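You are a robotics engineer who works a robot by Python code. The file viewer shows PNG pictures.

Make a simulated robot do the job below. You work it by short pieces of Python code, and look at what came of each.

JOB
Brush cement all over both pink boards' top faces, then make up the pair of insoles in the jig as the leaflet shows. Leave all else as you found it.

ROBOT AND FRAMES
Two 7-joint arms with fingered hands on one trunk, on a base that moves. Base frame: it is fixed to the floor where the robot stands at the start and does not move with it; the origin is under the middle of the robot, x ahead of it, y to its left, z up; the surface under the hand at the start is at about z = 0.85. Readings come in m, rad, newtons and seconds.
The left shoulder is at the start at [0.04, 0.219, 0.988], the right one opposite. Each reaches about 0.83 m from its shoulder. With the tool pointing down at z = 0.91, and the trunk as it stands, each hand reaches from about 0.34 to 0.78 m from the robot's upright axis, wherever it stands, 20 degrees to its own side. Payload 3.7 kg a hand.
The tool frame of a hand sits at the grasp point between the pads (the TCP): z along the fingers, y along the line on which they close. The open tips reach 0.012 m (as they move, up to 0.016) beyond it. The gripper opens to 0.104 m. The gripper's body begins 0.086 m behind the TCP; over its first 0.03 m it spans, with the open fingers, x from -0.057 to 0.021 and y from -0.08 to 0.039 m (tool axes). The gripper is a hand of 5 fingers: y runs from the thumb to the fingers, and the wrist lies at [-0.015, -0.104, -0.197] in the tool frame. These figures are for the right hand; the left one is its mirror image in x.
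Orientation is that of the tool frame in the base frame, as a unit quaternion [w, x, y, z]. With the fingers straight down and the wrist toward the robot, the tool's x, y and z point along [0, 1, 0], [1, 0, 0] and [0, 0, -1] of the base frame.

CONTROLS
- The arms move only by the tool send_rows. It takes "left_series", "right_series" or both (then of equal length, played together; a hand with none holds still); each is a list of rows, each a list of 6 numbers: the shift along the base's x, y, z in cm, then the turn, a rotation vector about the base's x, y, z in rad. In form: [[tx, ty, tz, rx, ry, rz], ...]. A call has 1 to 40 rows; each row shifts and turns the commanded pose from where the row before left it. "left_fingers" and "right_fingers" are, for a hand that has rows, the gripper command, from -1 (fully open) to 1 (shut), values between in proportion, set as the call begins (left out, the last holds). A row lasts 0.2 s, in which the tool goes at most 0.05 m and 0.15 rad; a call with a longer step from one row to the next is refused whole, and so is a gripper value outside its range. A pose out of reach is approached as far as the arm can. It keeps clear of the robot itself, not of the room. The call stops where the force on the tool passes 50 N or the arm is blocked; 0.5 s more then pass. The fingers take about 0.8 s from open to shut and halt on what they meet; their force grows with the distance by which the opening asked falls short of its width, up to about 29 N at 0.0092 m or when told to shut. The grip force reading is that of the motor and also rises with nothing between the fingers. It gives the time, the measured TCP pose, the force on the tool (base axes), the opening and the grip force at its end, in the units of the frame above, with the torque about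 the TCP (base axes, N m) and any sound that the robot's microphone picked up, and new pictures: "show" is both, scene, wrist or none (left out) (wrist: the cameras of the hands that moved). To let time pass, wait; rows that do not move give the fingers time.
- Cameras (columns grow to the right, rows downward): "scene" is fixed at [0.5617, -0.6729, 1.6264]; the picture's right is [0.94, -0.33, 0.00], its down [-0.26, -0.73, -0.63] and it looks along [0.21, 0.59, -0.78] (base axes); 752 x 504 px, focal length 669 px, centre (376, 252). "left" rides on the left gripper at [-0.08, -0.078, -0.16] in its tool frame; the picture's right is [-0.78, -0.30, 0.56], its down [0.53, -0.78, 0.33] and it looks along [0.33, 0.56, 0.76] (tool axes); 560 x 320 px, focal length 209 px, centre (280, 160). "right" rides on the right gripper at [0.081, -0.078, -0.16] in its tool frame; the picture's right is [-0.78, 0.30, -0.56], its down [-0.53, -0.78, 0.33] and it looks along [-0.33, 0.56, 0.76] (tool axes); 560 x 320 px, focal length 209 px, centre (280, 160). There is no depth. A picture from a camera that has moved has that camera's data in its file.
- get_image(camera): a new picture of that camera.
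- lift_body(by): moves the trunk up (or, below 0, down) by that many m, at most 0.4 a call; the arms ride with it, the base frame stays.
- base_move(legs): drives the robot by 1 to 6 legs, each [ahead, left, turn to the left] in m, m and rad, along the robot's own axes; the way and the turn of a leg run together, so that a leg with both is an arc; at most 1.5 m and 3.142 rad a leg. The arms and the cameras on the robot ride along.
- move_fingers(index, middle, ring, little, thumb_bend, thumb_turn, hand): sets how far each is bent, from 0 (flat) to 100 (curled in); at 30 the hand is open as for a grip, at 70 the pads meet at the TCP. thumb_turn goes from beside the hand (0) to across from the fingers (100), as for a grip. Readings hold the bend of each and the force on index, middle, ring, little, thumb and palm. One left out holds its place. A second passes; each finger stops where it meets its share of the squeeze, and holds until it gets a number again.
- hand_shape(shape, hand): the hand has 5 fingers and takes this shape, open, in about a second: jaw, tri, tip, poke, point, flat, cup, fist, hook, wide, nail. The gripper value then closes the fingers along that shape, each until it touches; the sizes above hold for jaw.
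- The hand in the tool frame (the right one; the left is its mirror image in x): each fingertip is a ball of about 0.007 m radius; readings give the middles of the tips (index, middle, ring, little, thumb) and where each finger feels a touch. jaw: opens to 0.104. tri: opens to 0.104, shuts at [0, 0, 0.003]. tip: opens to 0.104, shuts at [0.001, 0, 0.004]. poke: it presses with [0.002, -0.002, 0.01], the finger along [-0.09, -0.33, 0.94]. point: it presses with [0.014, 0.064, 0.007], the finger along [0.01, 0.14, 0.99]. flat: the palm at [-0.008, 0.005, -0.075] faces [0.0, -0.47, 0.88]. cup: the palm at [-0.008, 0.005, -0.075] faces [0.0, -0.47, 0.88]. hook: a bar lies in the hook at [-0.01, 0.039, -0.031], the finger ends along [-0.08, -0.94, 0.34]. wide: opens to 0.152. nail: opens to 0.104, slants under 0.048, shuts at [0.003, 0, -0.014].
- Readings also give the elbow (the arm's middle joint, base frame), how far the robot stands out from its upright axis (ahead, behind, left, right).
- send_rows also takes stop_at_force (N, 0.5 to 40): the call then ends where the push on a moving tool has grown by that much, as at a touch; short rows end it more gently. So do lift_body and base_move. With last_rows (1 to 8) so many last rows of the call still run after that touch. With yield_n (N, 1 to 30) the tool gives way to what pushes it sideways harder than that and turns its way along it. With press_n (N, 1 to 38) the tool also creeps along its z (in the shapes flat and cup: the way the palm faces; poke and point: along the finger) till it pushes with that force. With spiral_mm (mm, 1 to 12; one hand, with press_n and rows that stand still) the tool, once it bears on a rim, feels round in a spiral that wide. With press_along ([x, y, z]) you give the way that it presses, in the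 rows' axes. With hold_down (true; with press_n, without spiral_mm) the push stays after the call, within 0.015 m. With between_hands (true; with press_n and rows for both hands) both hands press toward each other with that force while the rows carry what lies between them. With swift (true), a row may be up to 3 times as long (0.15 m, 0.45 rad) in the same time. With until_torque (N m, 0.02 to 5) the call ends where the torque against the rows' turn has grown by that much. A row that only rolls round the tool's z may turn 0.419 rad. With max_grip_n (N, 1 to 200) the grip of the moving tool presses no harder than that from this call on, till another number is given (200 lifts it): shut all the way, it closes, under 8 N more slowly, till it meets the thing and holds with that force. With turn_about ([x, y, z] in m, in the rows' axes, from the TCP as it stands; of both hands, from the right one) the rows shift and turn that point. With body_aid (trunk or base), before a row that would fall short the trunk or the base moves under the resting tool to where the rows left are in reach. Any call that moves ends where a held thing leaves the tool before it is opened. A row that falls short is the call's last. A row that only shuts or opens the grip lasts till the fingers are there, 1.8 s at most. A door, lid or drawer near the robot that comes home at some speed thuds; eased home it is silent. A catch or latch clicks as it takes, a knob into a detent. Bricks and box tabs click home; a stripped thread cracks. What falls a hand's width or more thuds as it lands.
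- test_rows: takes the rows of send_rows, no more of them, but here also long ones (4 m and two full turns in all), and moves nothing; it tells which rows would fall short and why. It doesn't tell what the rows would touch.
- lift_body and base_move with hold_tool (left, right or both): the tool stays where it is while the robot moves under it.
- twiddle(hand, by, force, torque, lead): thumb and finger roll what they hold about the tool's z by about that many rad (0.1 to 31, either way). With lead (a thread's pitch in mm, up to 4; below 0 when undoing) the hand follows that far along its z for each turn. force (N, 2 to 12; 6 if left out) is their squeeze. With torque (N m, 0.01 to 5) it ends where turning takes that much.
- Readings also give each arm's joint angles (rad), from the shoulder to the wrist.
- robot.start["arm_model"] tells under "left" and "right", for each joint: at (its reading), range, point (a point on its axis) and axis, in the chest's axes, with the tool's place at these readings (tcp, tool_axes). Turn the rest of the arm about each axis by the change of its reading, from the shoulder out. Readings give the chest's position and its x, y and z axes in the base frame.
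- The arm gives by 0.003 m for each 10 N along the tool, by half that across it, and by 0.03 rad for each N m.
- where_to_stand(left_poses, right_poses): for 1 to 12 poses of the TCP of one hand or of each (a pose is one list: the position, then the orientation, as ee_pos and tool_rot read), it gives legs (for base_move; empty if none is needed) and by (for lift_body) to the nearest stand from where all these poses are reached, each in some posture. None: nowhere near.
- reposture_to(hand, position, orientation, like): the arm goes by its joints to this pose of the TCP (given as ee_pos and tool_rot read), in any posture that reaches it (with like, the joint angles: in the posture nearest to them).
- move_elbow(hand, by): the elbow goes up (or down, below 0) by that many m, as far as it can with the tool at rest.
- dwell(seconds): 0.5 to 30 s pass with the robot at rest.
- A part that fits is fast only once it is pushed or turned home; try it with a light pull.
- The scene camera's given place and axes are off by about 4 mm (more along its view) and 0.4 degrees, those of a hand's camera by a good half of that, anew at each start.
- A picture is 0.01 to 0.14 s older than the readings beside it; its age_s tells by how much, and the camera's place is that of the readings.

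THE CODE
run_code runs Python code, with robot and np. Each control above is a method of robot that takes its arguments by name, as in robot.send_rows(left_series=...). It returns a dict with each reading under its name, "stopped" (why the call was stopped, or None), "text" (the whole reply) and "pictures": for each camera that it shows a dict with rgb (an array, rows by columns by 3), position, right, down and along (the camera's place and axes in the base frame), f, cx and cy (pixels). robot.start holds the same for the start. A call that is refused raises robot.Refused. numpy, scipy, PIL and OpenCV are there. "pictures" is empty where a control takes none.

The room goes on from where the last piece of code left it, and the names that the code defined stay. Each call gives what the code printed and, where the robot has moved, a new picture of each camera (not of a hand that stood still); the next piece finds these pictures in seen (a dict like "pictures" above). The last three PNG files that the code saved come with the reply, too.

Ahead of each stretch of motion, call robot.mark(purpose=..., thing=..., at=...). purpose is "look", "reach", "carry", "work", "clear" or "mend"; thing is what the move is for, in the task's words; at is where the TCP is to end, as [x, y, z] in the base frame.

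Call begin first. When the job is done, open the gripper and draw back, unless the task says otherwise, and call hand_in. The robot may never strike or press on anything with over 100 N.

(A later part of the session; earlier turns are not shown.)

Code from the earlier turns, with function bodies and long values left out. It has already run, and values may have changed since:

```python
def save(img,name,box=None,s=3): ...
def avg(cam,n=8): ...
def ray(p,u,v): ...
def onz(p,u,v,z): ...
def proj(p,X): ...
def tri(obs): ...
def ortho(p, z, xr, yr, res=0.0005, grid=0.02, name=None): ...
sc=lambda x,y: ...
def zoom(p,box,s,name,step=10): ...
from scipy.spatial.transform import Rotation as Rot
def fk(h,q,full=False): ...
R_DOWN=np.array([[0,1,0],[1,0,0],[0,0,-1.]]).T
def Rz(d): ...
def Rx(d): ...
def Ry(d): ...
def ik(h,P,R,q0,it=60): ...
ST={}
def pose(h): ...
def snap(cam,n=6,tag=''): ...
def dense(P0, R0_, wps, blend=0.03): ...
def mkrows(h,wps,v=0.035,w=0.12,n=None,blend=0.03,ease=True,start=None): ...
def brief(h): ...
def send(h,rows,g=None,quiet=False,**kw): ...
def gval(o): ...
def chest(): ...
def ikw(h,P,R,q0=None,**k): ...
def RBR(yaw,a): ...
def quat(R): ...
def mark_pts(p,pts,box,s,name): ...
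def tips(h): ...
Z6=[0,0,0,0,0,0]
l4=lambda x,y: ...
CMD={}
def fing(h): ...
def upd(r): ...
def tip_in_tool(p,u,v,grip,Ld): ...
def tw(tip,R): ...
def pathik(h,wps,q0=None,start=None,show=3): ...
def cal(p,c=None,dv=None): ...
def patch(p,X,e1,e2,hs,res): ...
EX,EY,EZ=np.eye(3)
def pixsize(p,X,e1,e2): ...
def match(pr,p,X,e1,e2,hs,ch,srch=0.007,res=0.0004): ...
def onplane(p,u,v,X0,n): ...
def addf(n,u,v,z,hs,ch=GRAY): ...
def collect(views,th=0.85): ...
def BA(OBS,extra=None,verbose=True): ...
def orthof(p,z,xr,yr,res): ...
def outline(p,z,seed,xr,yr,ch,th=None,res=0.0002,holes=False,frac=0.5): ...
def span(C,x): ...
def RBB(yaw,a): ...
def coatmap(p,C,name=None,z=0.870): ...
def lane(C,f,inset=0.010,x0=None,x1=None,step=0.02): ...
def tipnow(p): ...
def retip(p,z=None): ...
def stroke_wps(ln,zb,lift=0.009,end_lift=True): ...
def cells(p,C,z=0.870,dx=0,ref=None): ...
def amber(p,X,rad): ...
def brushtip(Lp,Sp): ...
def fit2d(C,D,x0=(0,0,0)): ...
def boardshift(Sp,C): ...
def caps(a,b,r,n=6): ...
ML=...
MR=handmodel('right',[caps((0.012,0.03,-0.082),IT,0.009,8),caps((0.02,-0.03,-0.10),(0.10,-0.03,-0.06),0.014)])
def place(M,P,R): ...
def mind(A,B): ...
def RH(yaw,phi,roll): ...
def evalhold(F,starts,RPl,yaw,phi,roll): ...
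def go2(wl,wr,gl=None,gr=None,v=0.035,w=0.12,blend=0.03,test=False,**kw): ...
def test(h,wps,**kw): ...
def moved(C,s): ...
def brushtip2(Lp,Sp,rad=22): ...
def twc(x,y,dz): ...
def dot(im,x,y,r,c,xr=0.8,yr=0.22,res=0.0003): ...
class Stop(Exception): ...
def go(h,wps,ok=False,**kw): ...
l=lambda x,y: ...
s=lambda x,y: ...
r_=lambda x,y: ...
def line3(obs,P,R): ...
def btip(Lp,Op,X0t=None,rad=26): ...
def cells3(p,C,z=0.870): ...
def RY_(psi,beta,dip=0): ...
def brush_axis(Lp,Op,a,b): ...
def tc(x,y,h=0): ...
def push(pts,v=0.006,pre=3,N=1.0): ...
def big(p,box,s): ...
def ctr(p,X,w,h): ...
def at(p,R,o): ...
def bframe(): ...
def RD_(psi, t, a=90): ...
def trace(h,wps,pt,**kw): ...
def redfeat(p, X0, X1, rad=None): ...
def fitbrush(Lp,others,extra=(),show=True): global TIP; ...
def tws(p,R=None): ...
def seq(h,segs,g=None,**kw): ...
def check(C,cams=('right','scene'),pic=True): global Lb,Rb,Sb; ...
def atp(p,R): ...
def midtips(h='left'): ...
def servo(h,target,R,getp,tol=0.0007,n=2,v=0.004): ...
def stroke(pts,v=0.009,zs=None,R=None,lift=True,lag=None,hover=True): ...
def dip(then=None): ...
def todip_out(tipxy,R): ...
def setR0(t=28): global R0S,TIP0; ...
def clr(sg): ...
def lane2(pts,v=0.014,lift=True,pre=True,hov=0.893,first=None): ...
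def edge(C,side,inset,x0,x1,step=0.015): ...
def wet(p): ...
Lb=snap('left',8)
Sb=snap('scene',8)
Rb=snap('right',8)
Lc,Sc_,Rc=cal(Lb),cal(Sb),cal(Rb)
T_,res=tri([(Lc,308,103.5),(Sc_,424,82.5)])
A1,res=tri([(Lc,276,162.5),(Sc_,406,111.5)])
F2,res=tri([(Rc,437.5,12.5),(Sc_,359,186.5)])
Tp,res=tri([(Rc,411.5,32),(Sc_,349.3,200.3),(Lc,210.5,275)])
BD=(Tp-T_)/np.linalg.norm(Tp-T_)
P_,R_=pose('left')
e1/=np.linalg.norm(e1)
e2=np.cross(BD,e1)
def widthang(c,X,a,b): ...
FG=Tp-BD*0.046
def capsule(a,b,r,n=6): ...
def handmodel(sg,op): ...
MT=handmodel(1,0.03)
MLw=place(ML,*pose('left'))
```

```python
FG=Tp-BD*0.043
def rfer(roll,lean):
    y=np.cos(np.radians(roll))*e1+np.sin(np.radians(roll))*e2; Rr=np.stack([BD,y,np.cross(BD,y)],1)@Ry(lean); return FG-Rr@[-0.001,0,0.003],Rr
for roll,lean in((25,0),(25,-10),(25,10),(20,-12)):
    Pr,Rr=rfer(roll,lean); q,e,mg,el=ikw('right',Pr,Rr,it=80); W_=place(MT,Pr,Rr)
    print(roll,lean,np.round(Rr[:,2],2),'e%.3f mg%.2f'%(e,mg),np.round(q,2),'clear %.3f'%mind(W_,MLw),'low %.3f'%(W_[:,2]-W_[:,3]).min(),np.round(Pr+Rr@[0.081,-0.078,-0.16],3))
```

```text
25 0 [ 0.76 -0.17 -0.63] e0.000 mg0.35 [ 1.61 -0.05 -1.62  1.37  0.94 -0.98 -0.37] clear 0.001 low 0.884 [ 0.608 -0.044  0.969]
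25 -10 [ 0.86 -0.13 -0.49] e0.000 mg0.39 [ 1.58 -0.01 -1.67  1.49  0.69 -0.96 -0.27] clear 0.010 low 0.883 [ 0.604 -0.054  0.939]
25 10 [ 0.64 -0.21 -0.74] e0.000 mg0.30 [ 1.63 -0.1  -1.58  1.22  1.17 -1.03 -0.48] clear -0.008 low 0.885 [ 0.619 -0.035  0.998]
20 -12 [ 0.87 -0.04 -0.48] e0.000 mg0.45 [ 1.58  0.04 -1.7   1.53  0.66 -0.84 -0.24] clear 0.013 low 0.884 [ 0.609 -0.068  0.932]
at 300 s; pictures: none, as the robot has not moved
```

```python
Pr,Rr=rfer(22,-9)
robot.mark(purpose='mend',thing='brush',at=list(map(float,Pr)))
P_,R_=pose('right'); CMD['right']=None
r=go('right',[(P_+[0,0,0.025],R_),(P_+[0.03,-0.01,0.065],Rz(30)@Ry(15)@R_DOWN)],v=0.025,blend=0.01)
r=upd(robot.hand_shape(shape='tri',hand='right')); print(r['stopped'],ST['right_fingertips'])
wd=[(Pr-Rr[:,2]*0.09+[0,-0.01,0.01],Rr),(Pr-Rr[:,2]*0.03,Rr)]
q,st,wo=pathik('right',wd,show=0); print(q,wo)
P,R=CMD['right']; m=[]
for x in mkrows('right',wd,start=CMD['right']):
    P=P+np.array(x[:3])/100; R=Rot.from_rotvec(x[3:]).as_matrix()@R; W_=place(MT,P,R); m.append((round(mind(W_,MLw),3),round((W_[:,2]-W_[:,3]).min(),3)))
print(np.min(m,0)); t=test('right',wd); assert 'every row' in t and np.min(m,0)[0]>0.005 and np.min(m,0)[1]>0.893
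r=go('right',wd,g=gval(0.032),max_grip_n=8); print(ST['right_fingertips'])
Lb=snap('left',6); Sb=snap('scene',6); Rb=snap('right',8)
zoom(Rb,(130,60,400,300),4.5,'z2.png')
```

```text
t301.9 stop: None right P[ 0.4965 -0.0487  0.9676] F[ 0.4 -0.7 -0.6] open 0.1426 grip 0.1 ff[0.0, 0.1, 0.0, 0.0, 0.0, 0.1] q[ 1.96  0.06 -1.47  2.02  1.6  -1.47  1.48]
None [[0.0095, 0.0584, 0.0033], [-0.0091, 0.0552, 0.0048], [-0.0236, -0.0075, -0.0555], [-0.0363, -0.0077, -0.0616], [0.003, -0.0581, 0.0018]]
[ 1.7357 -0.0004 -1.7841  1.5855  0.7796 -0.8834 -0.1078] (np.float64(4.58092526374276e-16), np.float64(0.36115598673958005))
[0.032 0.9  ]
every row is in reach
t306.6 stop: None right P[0.755  0.0242 0.9201] F[ 0.1 -0.3 -0.5] open 0.0314 grip 0.1 ff[0.0, 0.0, 0.0, 0.0, 0.1, 0.0] q[ 1.74 -0.   -1.78  1.59  0.79 -0.9  -0.1 ]
[[0.0091, 0.022, 0.0043], [-0.0092, 0.0232, 0.0041], [-0.0236, -0.0075, -0.0555], [-0.0359, -0.0075, -0.0605], [-0.0006, -0.0255, 0.0044]]
at 307 s; pictures: scene, right, z2.png
```

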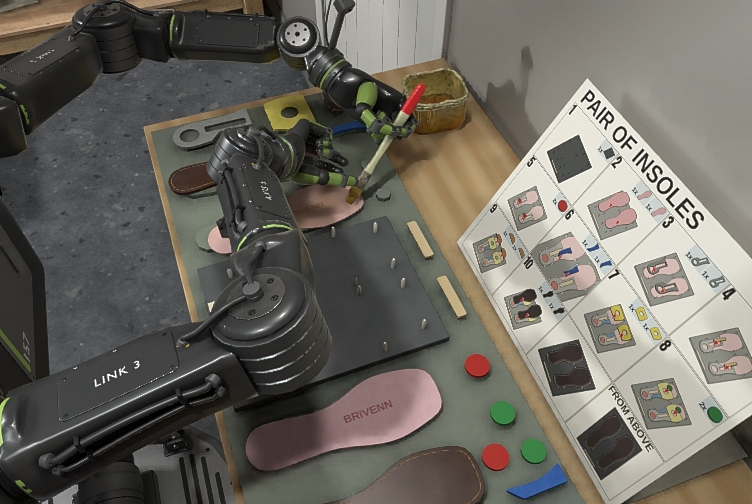

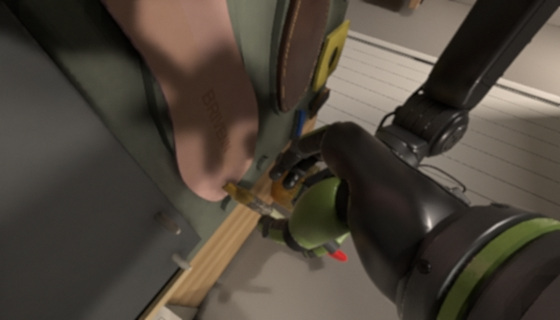

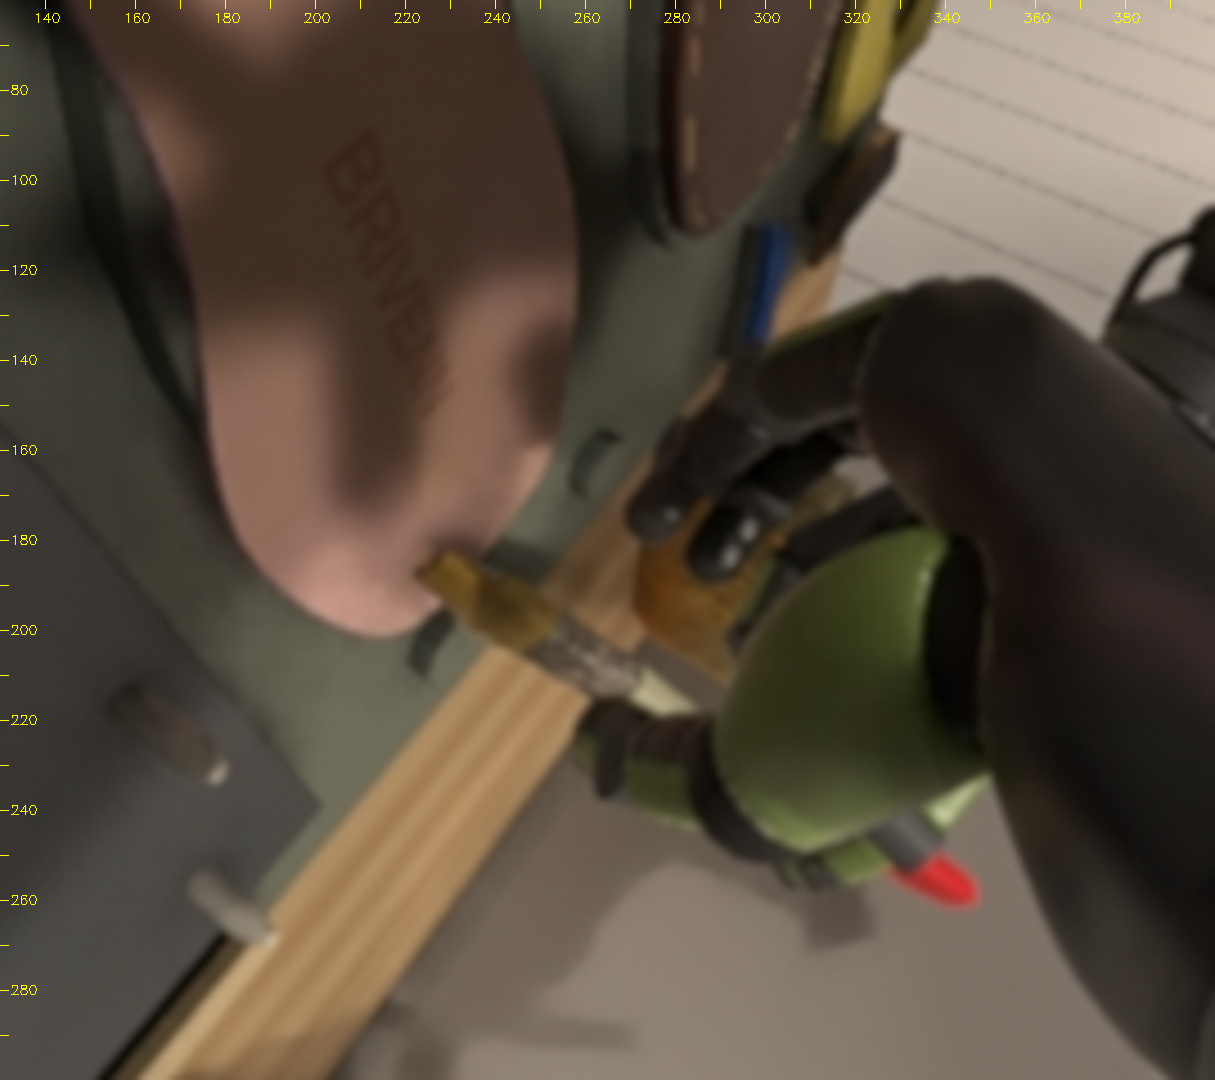

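```python
Rc,Sc_=cal(Rb),cal(Sb); zoom(Sb,(325,140,405,215),10,'z3.png')
F2b,res=tri([(Rc,250.5,201),(Sc_,359,186.5)]); print(F2b,F2,res)
F1b,res=tri([(Rc,272,211.5),(Sc_,367.5,170)]); print(F1b,res,np.linalg.norm(F1b-F2b))
Tpb,res=tri([(Rc,224.5,185.5),(Sc_,349.3,200.3)]); print(Tpb,res)
P_,R_=pose('right'); print(R_.T@((F1b+F2b)/2-P_),R_.T@BD)
```

```text
[0.7755 0.0164 0.8935] [0.7763 0.0174 0.8936] [array([-0.5,  0.1]), array([-0.1, -0.3])]
[0.7926 0.0258 0.9144] [array([-0.5,  0.2]), array([-0.2, -0.4])] 0.02861227564910049
[0.758  0.0107 0.8707] [array([ 2.3, -0.3]), array([0.3, 1.4])]
[-0.0015 -0.0005  0.0333] [ 0.9889 -0.002  -0.1483]
at 307 s; pictures: z3.png
```

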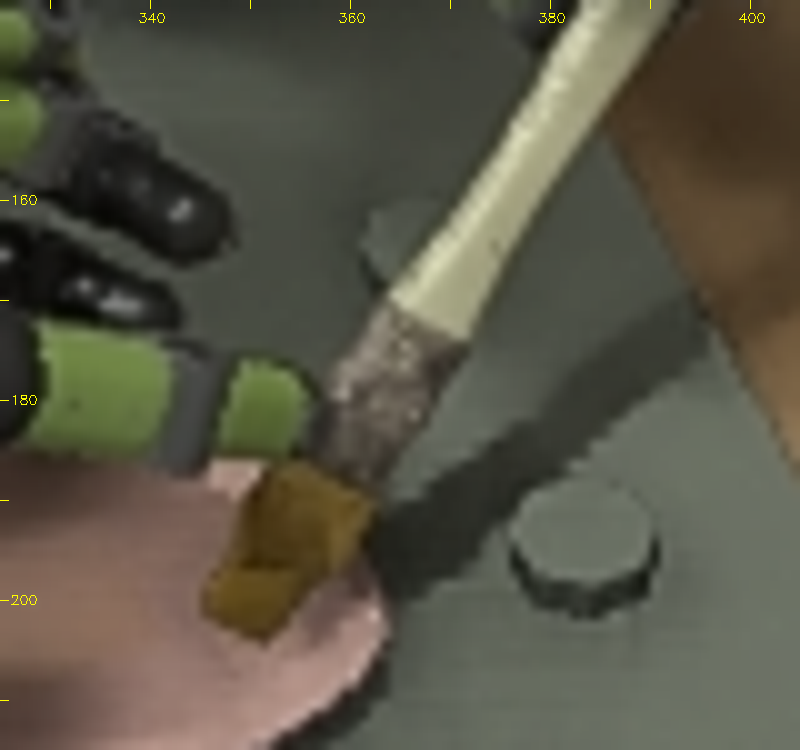

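```python
Pc,Rc_=CMD['right']
r=go('right',[(Pc+Rc_@[-0.002,0,0.030],Rc_)],v=0.01); print(ST['right_touch'])
r=send('right',[Z6]*6,g=1,max_grip_n=10); print(ST['right_touch'],ST['right_fingertips']); print(brief('left'))
Lb=snap('left',6); Sb=snap('scene',6); Rb=snap('right',8)
zoom(Rb,(190,130,370,280),6,'z2.png'); zoom(Sb,(325,70,445,215),7,'z3.png')
```

```text
t308.1 stop: None right P[0.7797 0.0215 0.9035] F[ 0.2  0.1 -0.2] open 0.0314 grip 0.0 ff[0.1, 0.0, 0.0, 0.0, 0.0, 0.0] q[ 1.72 -0.01 -1.82  1.5   0.79 -0.82 -0.14]
None
t310.8 stop: None right P[0.7806 0.0212 0.9058] F[-0.5 -0.4 -0.4] open 0.0063 grip 10.2 ff[4.7, 4.2, 0.0, 0.1, 9.0, 0.0] q[ 1.72 -0.01 -1.82  1.5   0.8  -0.82 -0.14]
[[0.008, 0.0017, 0.0033], [-0.009, 0.0018, 0.0017], None, None, [0.0002, -0.0085, 0.0028]] [[0.0077, 0.0063, 0.0045], [-0.0091, 0.0067, 0.0029], [-0.025, -0.0065, -0.0643], [-0.0363, -0.0073, -0.0685], [0.0001, -0.0138, 0.0034]]
left P[0.8348 0.0158 0.97  ] F[-0.4  0.4  0.2] open 0.0003 grip 14.2 ff[0.1, 0.2, 0.0, 0.0, 0.0, 0.0] q[ 1.38  0.91 -1.4   1.33  2.46 -0.69  0.8 ]
at 311 s; pictures: scene, right, z2.png, z3.png
```

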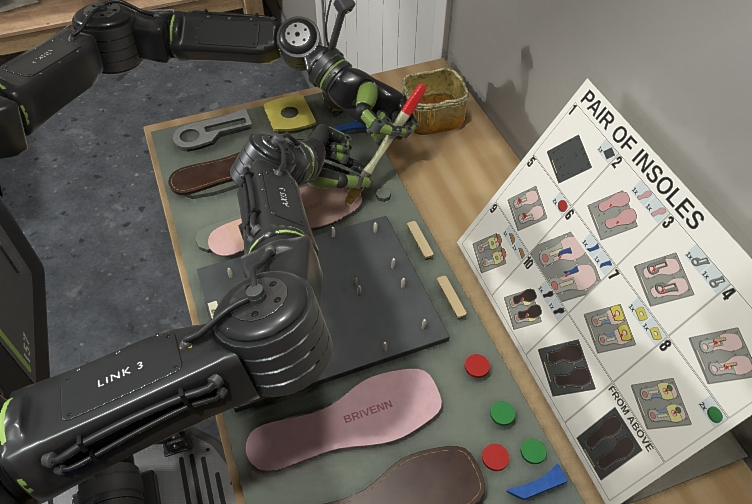

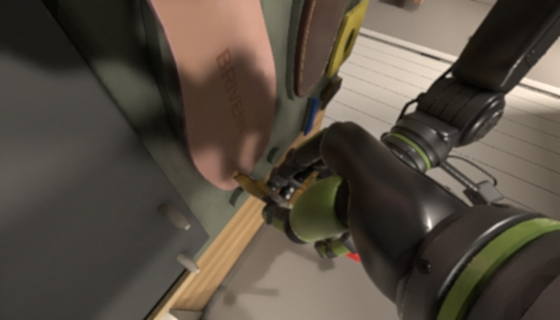

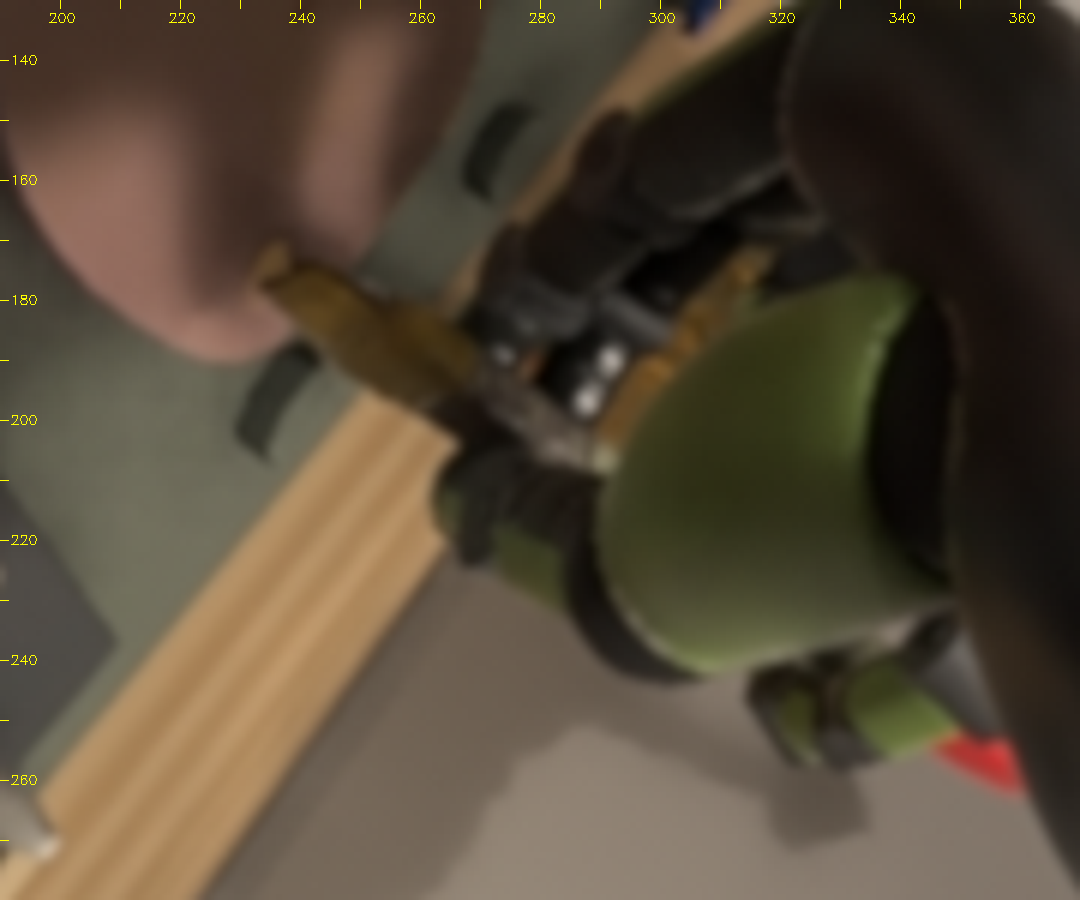

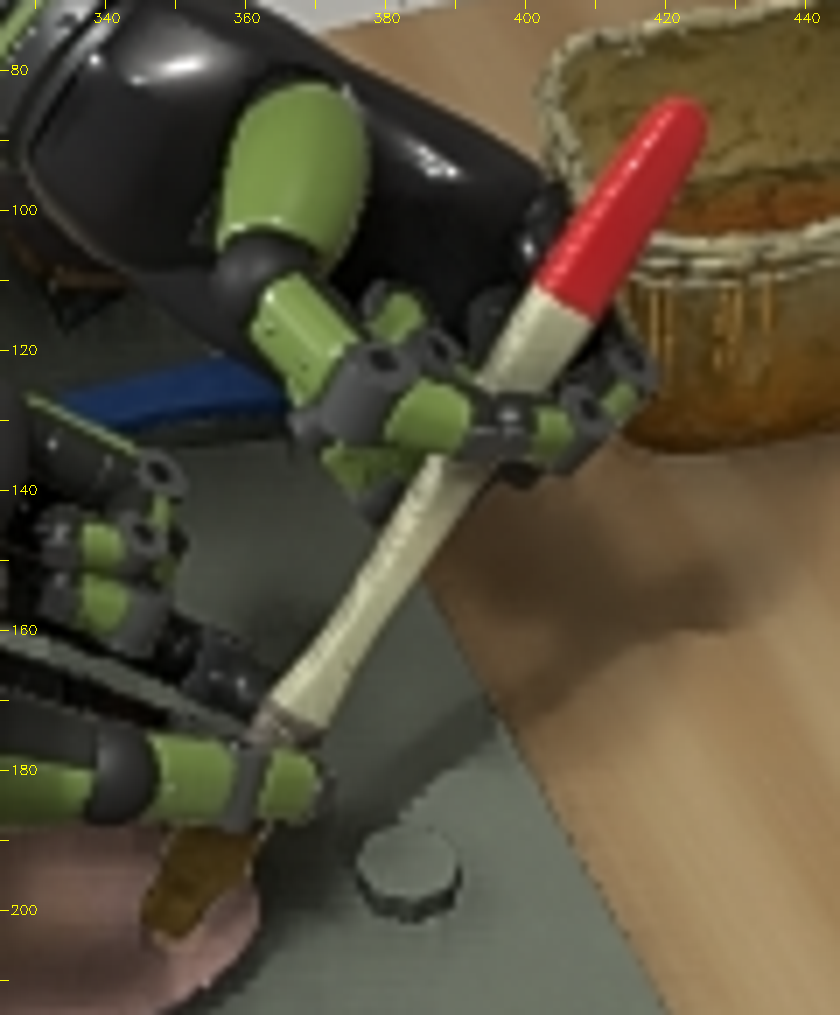

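```python
P_,R_=pose('left'); CMD['left']=None
def rleft(gam):
    z=-np.cos(np.radians(gam))*e1+np.sin(np.radians(gam))*e2; return np.stack([BD,np.cross(z,BD),z],1)
RH0=rleft(10); HK=np.array([0.0,0.009,-0.056])
PH=T_+BD*0.035-RH0@HK   # index loop 35 mm from the tail end
print(PH,np.round(ikw('left',PH,RH0,it=60)[0],2),ikw('left',PH,RH0,it=60)[1:3])
robot.mark(purpose='mend',thing='brush',at=list(map(float,PH)))
wd=[(P_-R_[:,0]*0.012,R_),(P_-R_[:,0]*0.022-R_[:,2]*0.05,R_),(PH-RH0[:,2]*0.105+RH0[:,1]*0.005,RH0)]
print([np.round(w_[0],3) for w_ in wd]); W_=place(ML,*wd[-1]); print(np.round(W_[np.argsort(W_[:,2]-W_[:,3])[:3]],3))
t=test('left',wd); assert 'every row' in t
r=go('left',wd,g=gval(0.05),pre=3,v=0.02,blend=0.01); print(brief('right'),ST['right_touch'])
Sb=snap('scene',6); zoom(Sb,(325,30,465,215),6,'z3.png')
```

```text
[ 0.89   -0.0001  0.9994] [ 1.78  0.83 -1.84  1.53  1.47 -0.44  2.43] (np.float64(1.0677635595665298e-15), np.float64(0.5697161548303962))
[array([0.84 , 0.015, 0.981]), array([0.848, 0.063, 0.993]), array([0.845, 0.095, 1.009])]
[[0.817 0.116 0.963 0.011]
 [0.813 0.126 0.964 0.011]
 [0.808 0.136 0.964 0.011]]
every row is in reach
t314.5 stop: None left P[0.845  0.0946 1.0093] F[-1.  -0.2  0.7] open 0.0495 grip 0.1 ff[0.0, 0.0, 0.0, 0.0, 0.0, 0.0] q[ 1.86  1.11 -1.89  1.65  1.79 -0.46  2.04]
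right P[0.7807 0.0211 0.9058] F[-0.6  0.9 -0.4] open 0.0043 grip 9.8 ff[4.1, 4.7, 0.1, 0.0, 8.7, 0.0] q[ 1.72 -0.01 -1.82  1.49  0.79 -0.81 -0.14] [[0.0075, 0.0011, 0.0028], [-0.0088, 0.0029, 0.0038], None, None, [0.0, -0.0084, 0.0037]]
at 314 s; pictures: scene, left, z3.png
```

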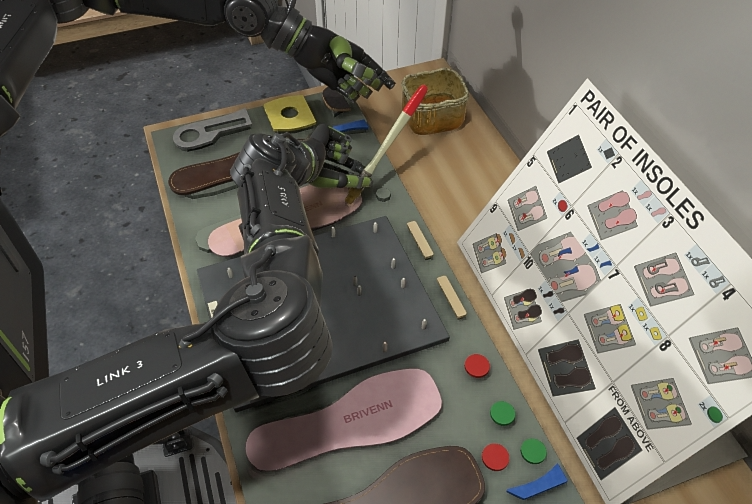

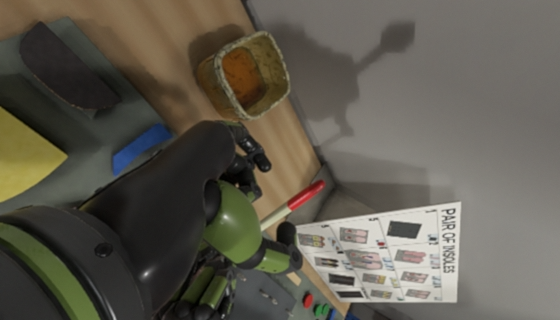

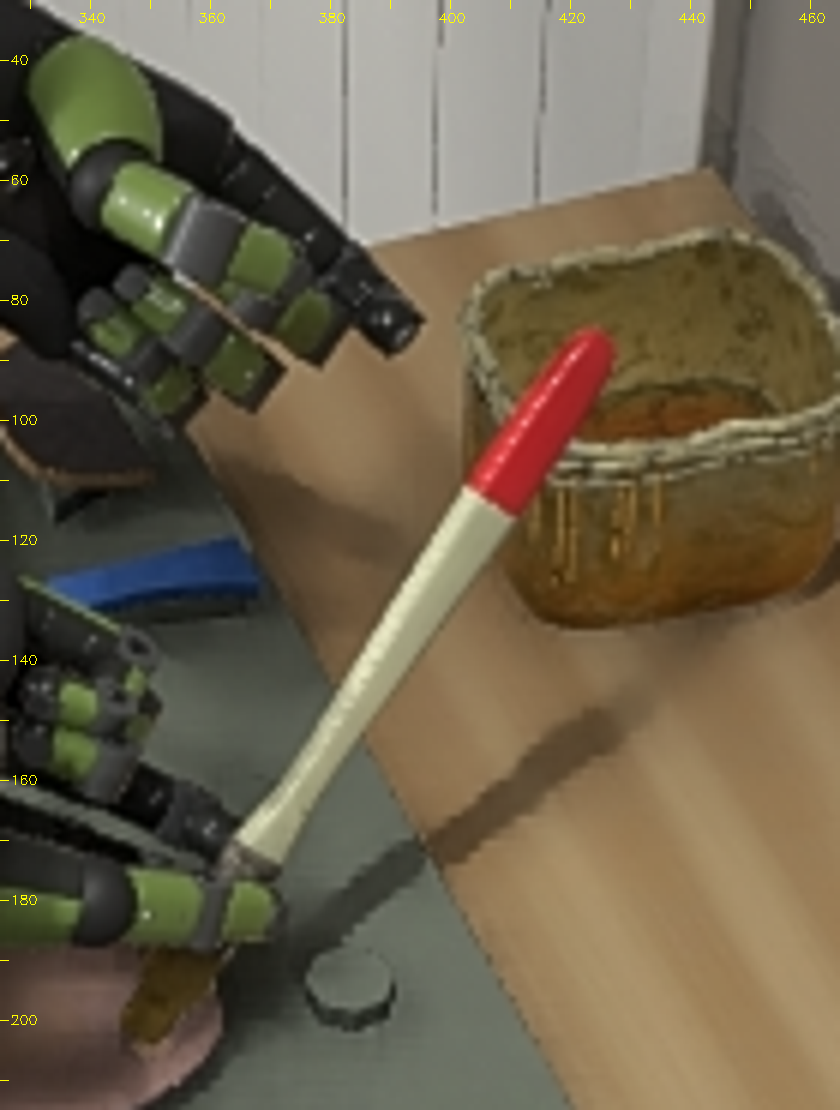

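```python
r=upd(robot.hand_shape(shape='hook',hand='left')); print(r['stopped'],brief('left')); print(ST['left_fingertips'],ST['left_bend'])
Lh=snap('left',6); Sh=snap('scene',6); zoom(Sh,(295,10,425,130),8,'z3.png'); zoom(Lh,(150,70,400,300),4.5,'z.png')
```

```text
None left P[0.8449 0.0946 1.0092] F[-0.1 -0.3 -0.4] open 0.0399 grip 0.1 ff[0.0, 0.0, 0.0, 0.0, 0.0, 0.1] q[ 1.86  1.11 -1.89  1.65  1.79 -0.46  2.03]
[[-0.0084, 0.0358, -0.0139], [0.0106, 0.0386, -0.0098], [0.0274, 0.0343, -0.0137], [0.0478, 0.0251, -0.028], [-0.0484, 0.0485, -0.0423]] [55.0, 51.0, 55.0, 62.0, 74.0, 17.0]
at 316 s; pictures: scene, left, z3.png, z.png
```

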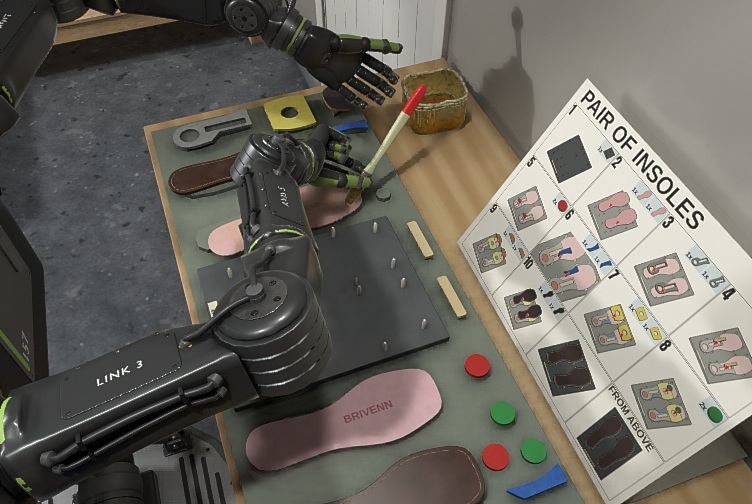

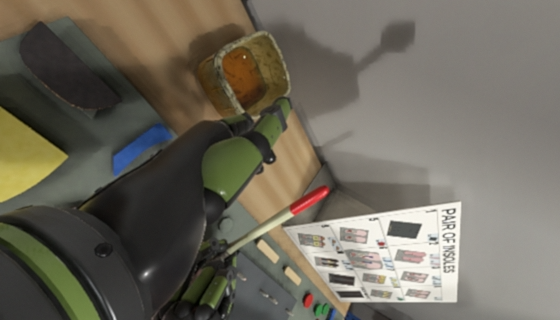

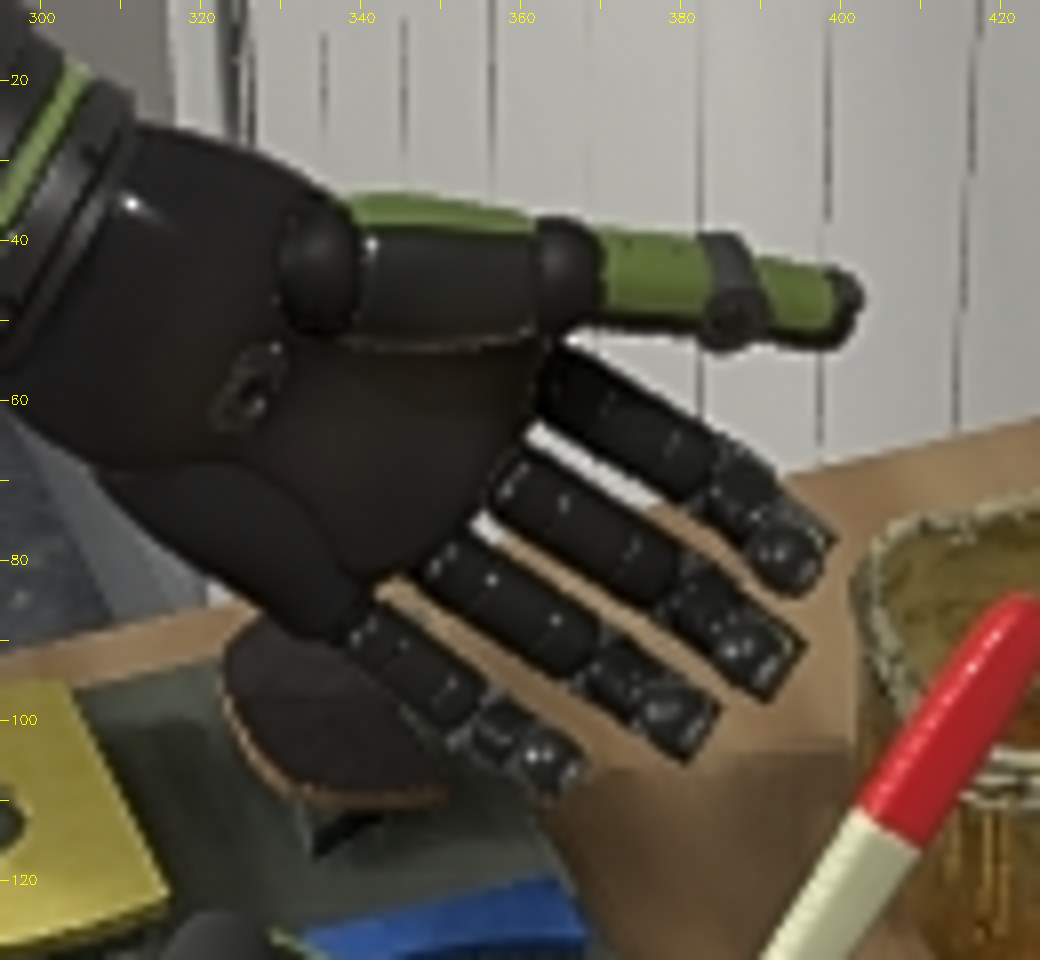

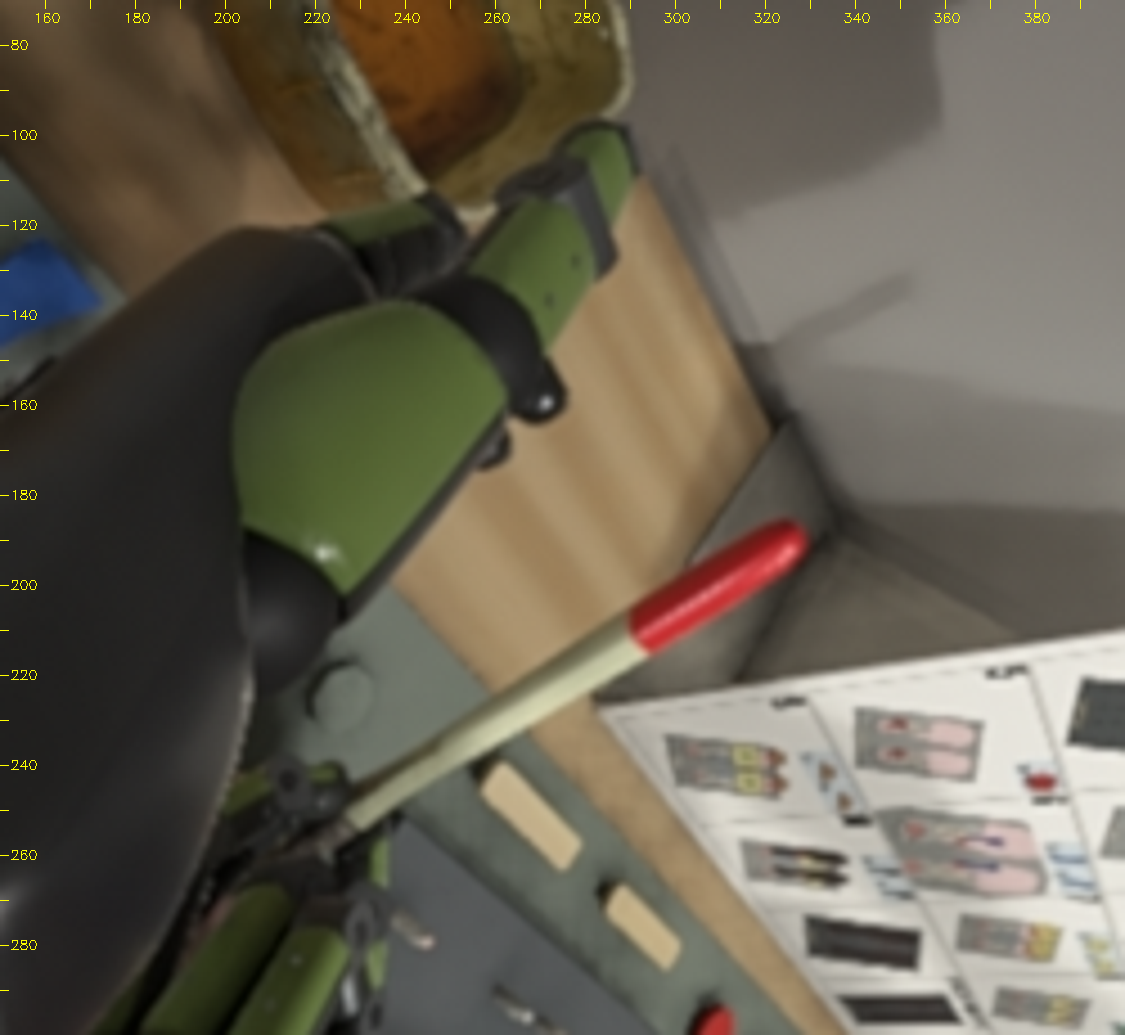

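```python
Lc,Sc_=cal(Lh),cal(Sh)
T2,res=tri([(Lc,328.7,188),(Sc_,425.3,85)]); print(T2,res)
A2,res=tri([(Lc,292,210.7),(Sc_,406.7,113.5)]); print(A2,res)
P_,R_=pose('right'); FC=P_+R_@[0,-0.0033,0.003]; BD2=(FC-T2)/np.linalg.norm(FC-T2); print(BD2,np.linalg.norm(FC-T2),(A2-T2)/np.linalg.norm(A2-T2))
BD=BD2; e1=np.cross(EZ,-BD); e1/=np.linalg.norm(e1); e2=np.cross(BD,e1)
dT=np.array([0.985,-0.09,-0.14]); dT/=np.linalg.norm(dT); HK=np.array([0.008,0.0095,-0.056]); tT=HK-dT*0.033
yb=np.array([0,1,0.])-dT*dT[1]; yb/=np.linalg.norm(yb); BH=np.stack([dT,yb,np.cross(dT,yb)],1)
RH0=rleft(15)@BH.T; PH=T2-RH0@tT; print(PH,ikw('left',PH,RH0,it=60))
MH=np.vstack([ML[:18],ML[45:51]]+[np.vstack([capsule((x,0.028,-0.08),(x,0.062,-0.045),0.01),capsule((x,0.062,-0.045),(x,0.036,-0.012),0.009)]) for x in(-0.008,0.011,0.028,0.047)]+[capsule((-0.03,-0.03,-0.095),(-0.048,0.048,-0.042),0.012)])
W_=place(MH,PH,RH0); print(mind(W_,place(handmodel(1,0.007),P_,R_)),(W_[:,2]-W_[:,3]).min())
wd=[(PH-RH0[:,2]*0.075+RH0[:,1]*0.004,RH0),(PH-RH0[:,2]*0.02+RH0[:,1]*0.003,RH0),(PH,RH0)]
t=test('left',wd); assert 'every row' in t
r=go('left',wd,v=0.015,blend=0.008); print(ST['left_touch'],brief('right'))
Lb=snap('left',6); Sb=snap('scene',6); zoom(Sb,(325,50,465,215),7,'z3.png')
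```

```text
[0.8943 0.0603 1.0209] [array([ 0.3, -0.2]), array([-0.2,  0.2])]
[0.8613 0.048  0.9862] [array([ 0.7, -0.5]), array([-0.6,  0.4])]
[-0.6687 -0.2569 -0.6977] 0.1659019885949633 [-0.6671 -0.2475 -0.7027]
[0.9043 0.0049 1.0058] (array([ 1.2295,  0.7559, -1.055 ,  1.5916,  0.8733, -0.8056,  2.5805]), np.float64(8.496077952884103e-17), np.float64(0.4215083114939566), array([0.4933, 0.2803, 1.0001]))
0.022901775429009886 0.9239283129162261
every row is in reach
t318.3 stop: None left P[0.9041 0.0043 1.0069] F[-0.5  0.9 -0.8] open 0.0397 grip 0.0 ff[0.0, 0.0, 0.1, 0.0, 0.0, 0.0] q[ 1.55  0.83 -1.52  1.6   0.93 -0.62  2.81]
None right P[0.7806 0.0212 0.906 ] F[ 0.1 -0.3 -0.7] open 0.0045 grip 9.6 ff[4.3, 4.8, 0.0, 0.1, 9.1, 0.1] q[ 1.71 -0.01 -1.81  1.49  0.79 -0.82 -0.15]
at 318 s; pictures: scene, left, z3.png
```

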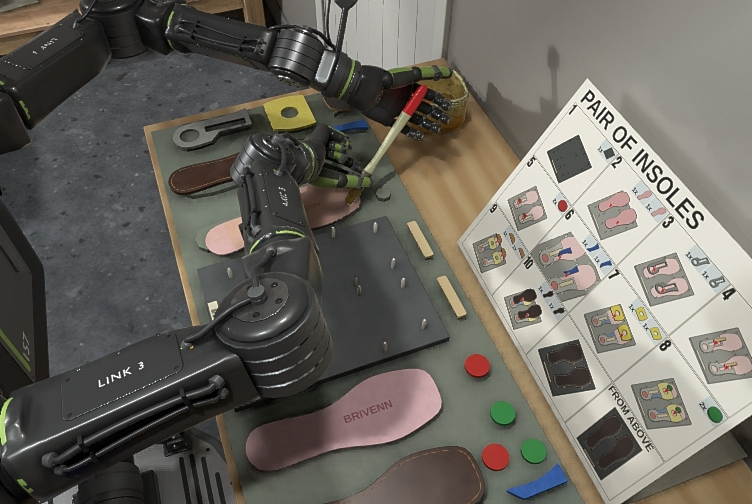

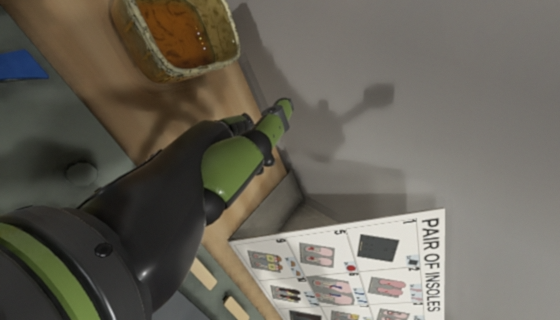

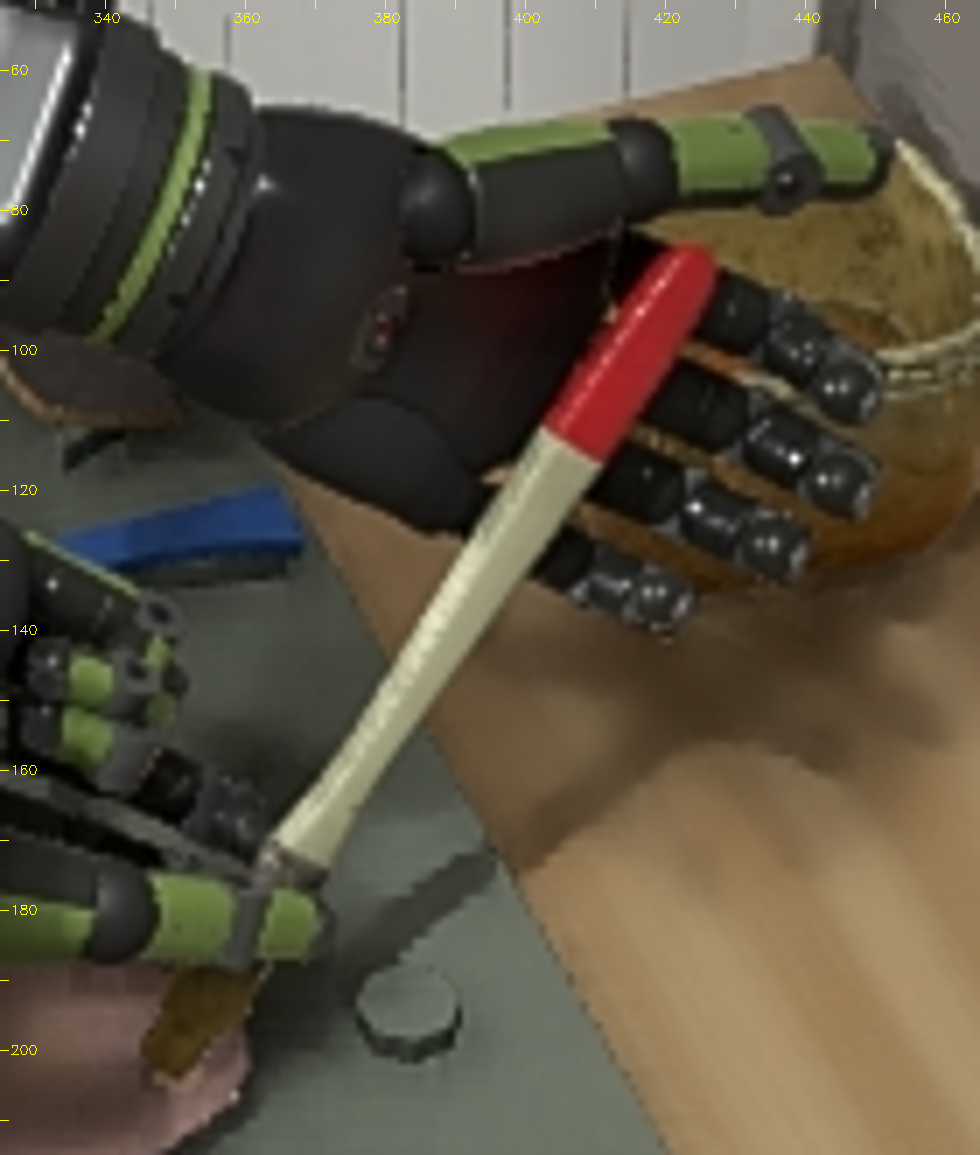

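```python
r=send('left',[Z6]*5,g=1,max_grip_n=22); print(ST['left_touch'],ST['left_fingertips'],ST['left_bend']); print(brief('right'),ST['right_touch'])
Lb=snap('left',4); Sb=snap('scene',8); zoom(Sb,(325,50,465,215),7,'z3.png')
```

```text
t321.2 stop: None left P[0.904  0.0044 1.0067] F[ 0.3  0.3 -0.3] open 0.0004 grip 22.2 ff[1.0, 0.5, 0.2, 2.6, 0.3, 0.0] q[ 1.55  0.83 -1.52  1.6   0.93 -0.62  2.81]
[[-0.0078, 0.0073, -0.0622], [0.0104, 0.0071, -0.0594], None, [0.0486, 0.0144, -0.065], None] [[-0.007, 0.0018, -0.0579], [0.0095, 0.0024, -0.0559], [0.0271, -0.0006, -0.0588], [0.0444, -0.0022, -0.0623], [-0.0388, 0.0526, -0.0446]] [100.0, 98.0, 97.0, 95.0, 82.0, 13.0]
right P[0.7805 0.0211 0.9059] F[-0.8 -0.2  0.5] open 0.0048 grip 9.1 ff[3.4, 5.8, 0.0, 0.1, 9.6, 0.0] q[ 1.71 -0.01 -1.81  1.5   0.79 -0.82 -0.15] [[0.0087, 0.0011, 0.0025], [-0.0091, 0.0027, 0.0032], None, None, [0.0001, -0.0079, 0.004]]
at 321 s; pictures: scene, left, z3.png
```

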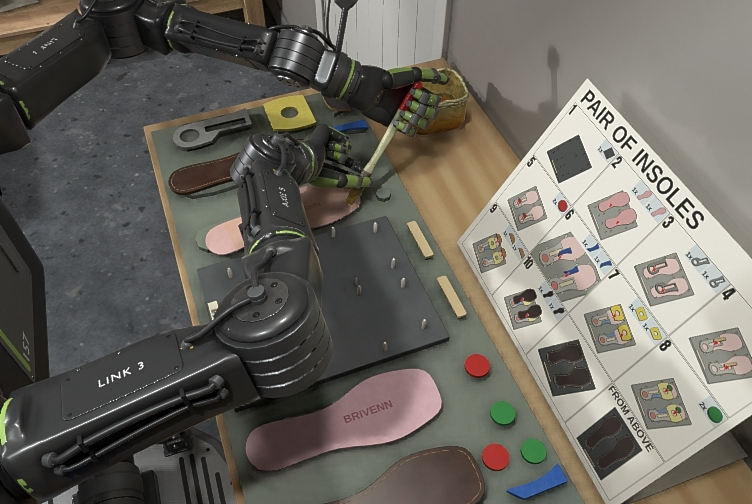

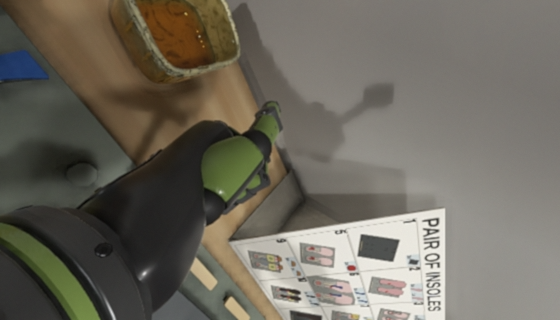

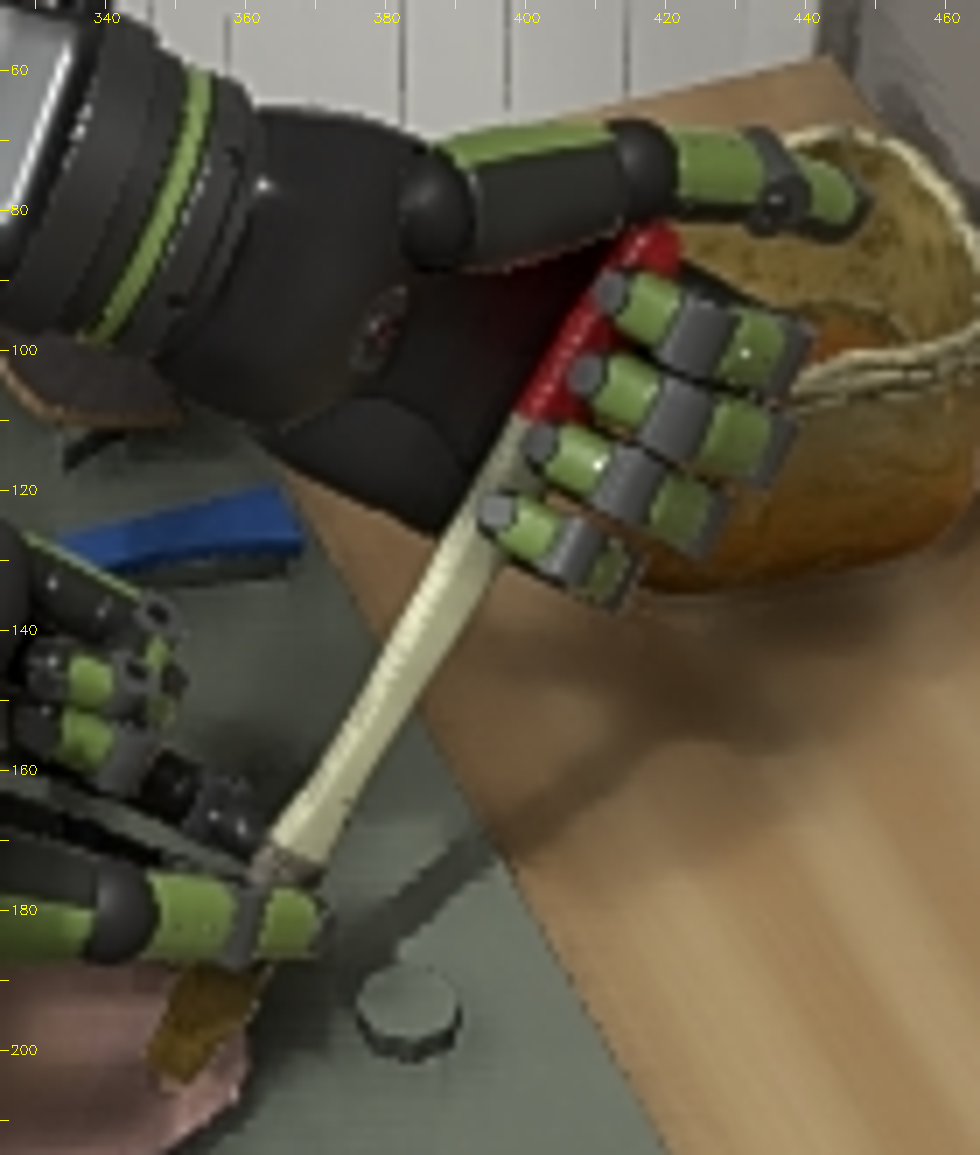

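```python
r=send('left',[Z6]*4,g=1,max_grip_n=200); print(ST['left_touch'],ST['left_fingertips'],ST['left_bend']); print(brief('right'),ST['right_touch'])
Sb=snap('scene',8); zoom(Sb,(370,55,455,150),11,'z3.png')
```

```text
t322.5 stop: None left P[0.9041 0.0044 1.0068] F[1.7 0.9 0.6] open 0.0000 grip 29.5 ff[3.4, 1.1, 1.5, 3.9, 2.8, 0.1] q[ 1.55  0.83 -1.52  1.6   0.93 -0.62  2.81]
[[-0.01, 0.0178, -0.064], [0.0095, 0.0043, -0.0641], [0.0285, 0.003, -0.0658], [0.0473, 0.0138, -0.0671], [-0.0224, 0.009, -0.0675]] [[-0.008, 0.0, -0.0628], [0.0097, 0.0009, -0.0614], [0.0269, -0.001, -0.0628], [0.0431, -0.0029, -0.0634], [-0.0413, 0.0522, -0.0429]] [100.0, 100.0, 100.0, 97.0, 81.0, 13.0]
right P[0.7803 0.0211 0.9058] F[-1.2  0.1  0.9] open 0.0047 grip 10.5 ff[3.7, 6.0, 0.0, 0.0, 10.0, 0.1] q[ 1.71 -0.01 -1.81  1.5   0.79 -0.82 -0.15] [[0.0074, 0.0018, 0.0037], [-0.0087, 0.0033, 0.0034], None, None, [0.0002, -0.0081, 0.0042]]
at 323 s; pictures: scene, z3.png
```

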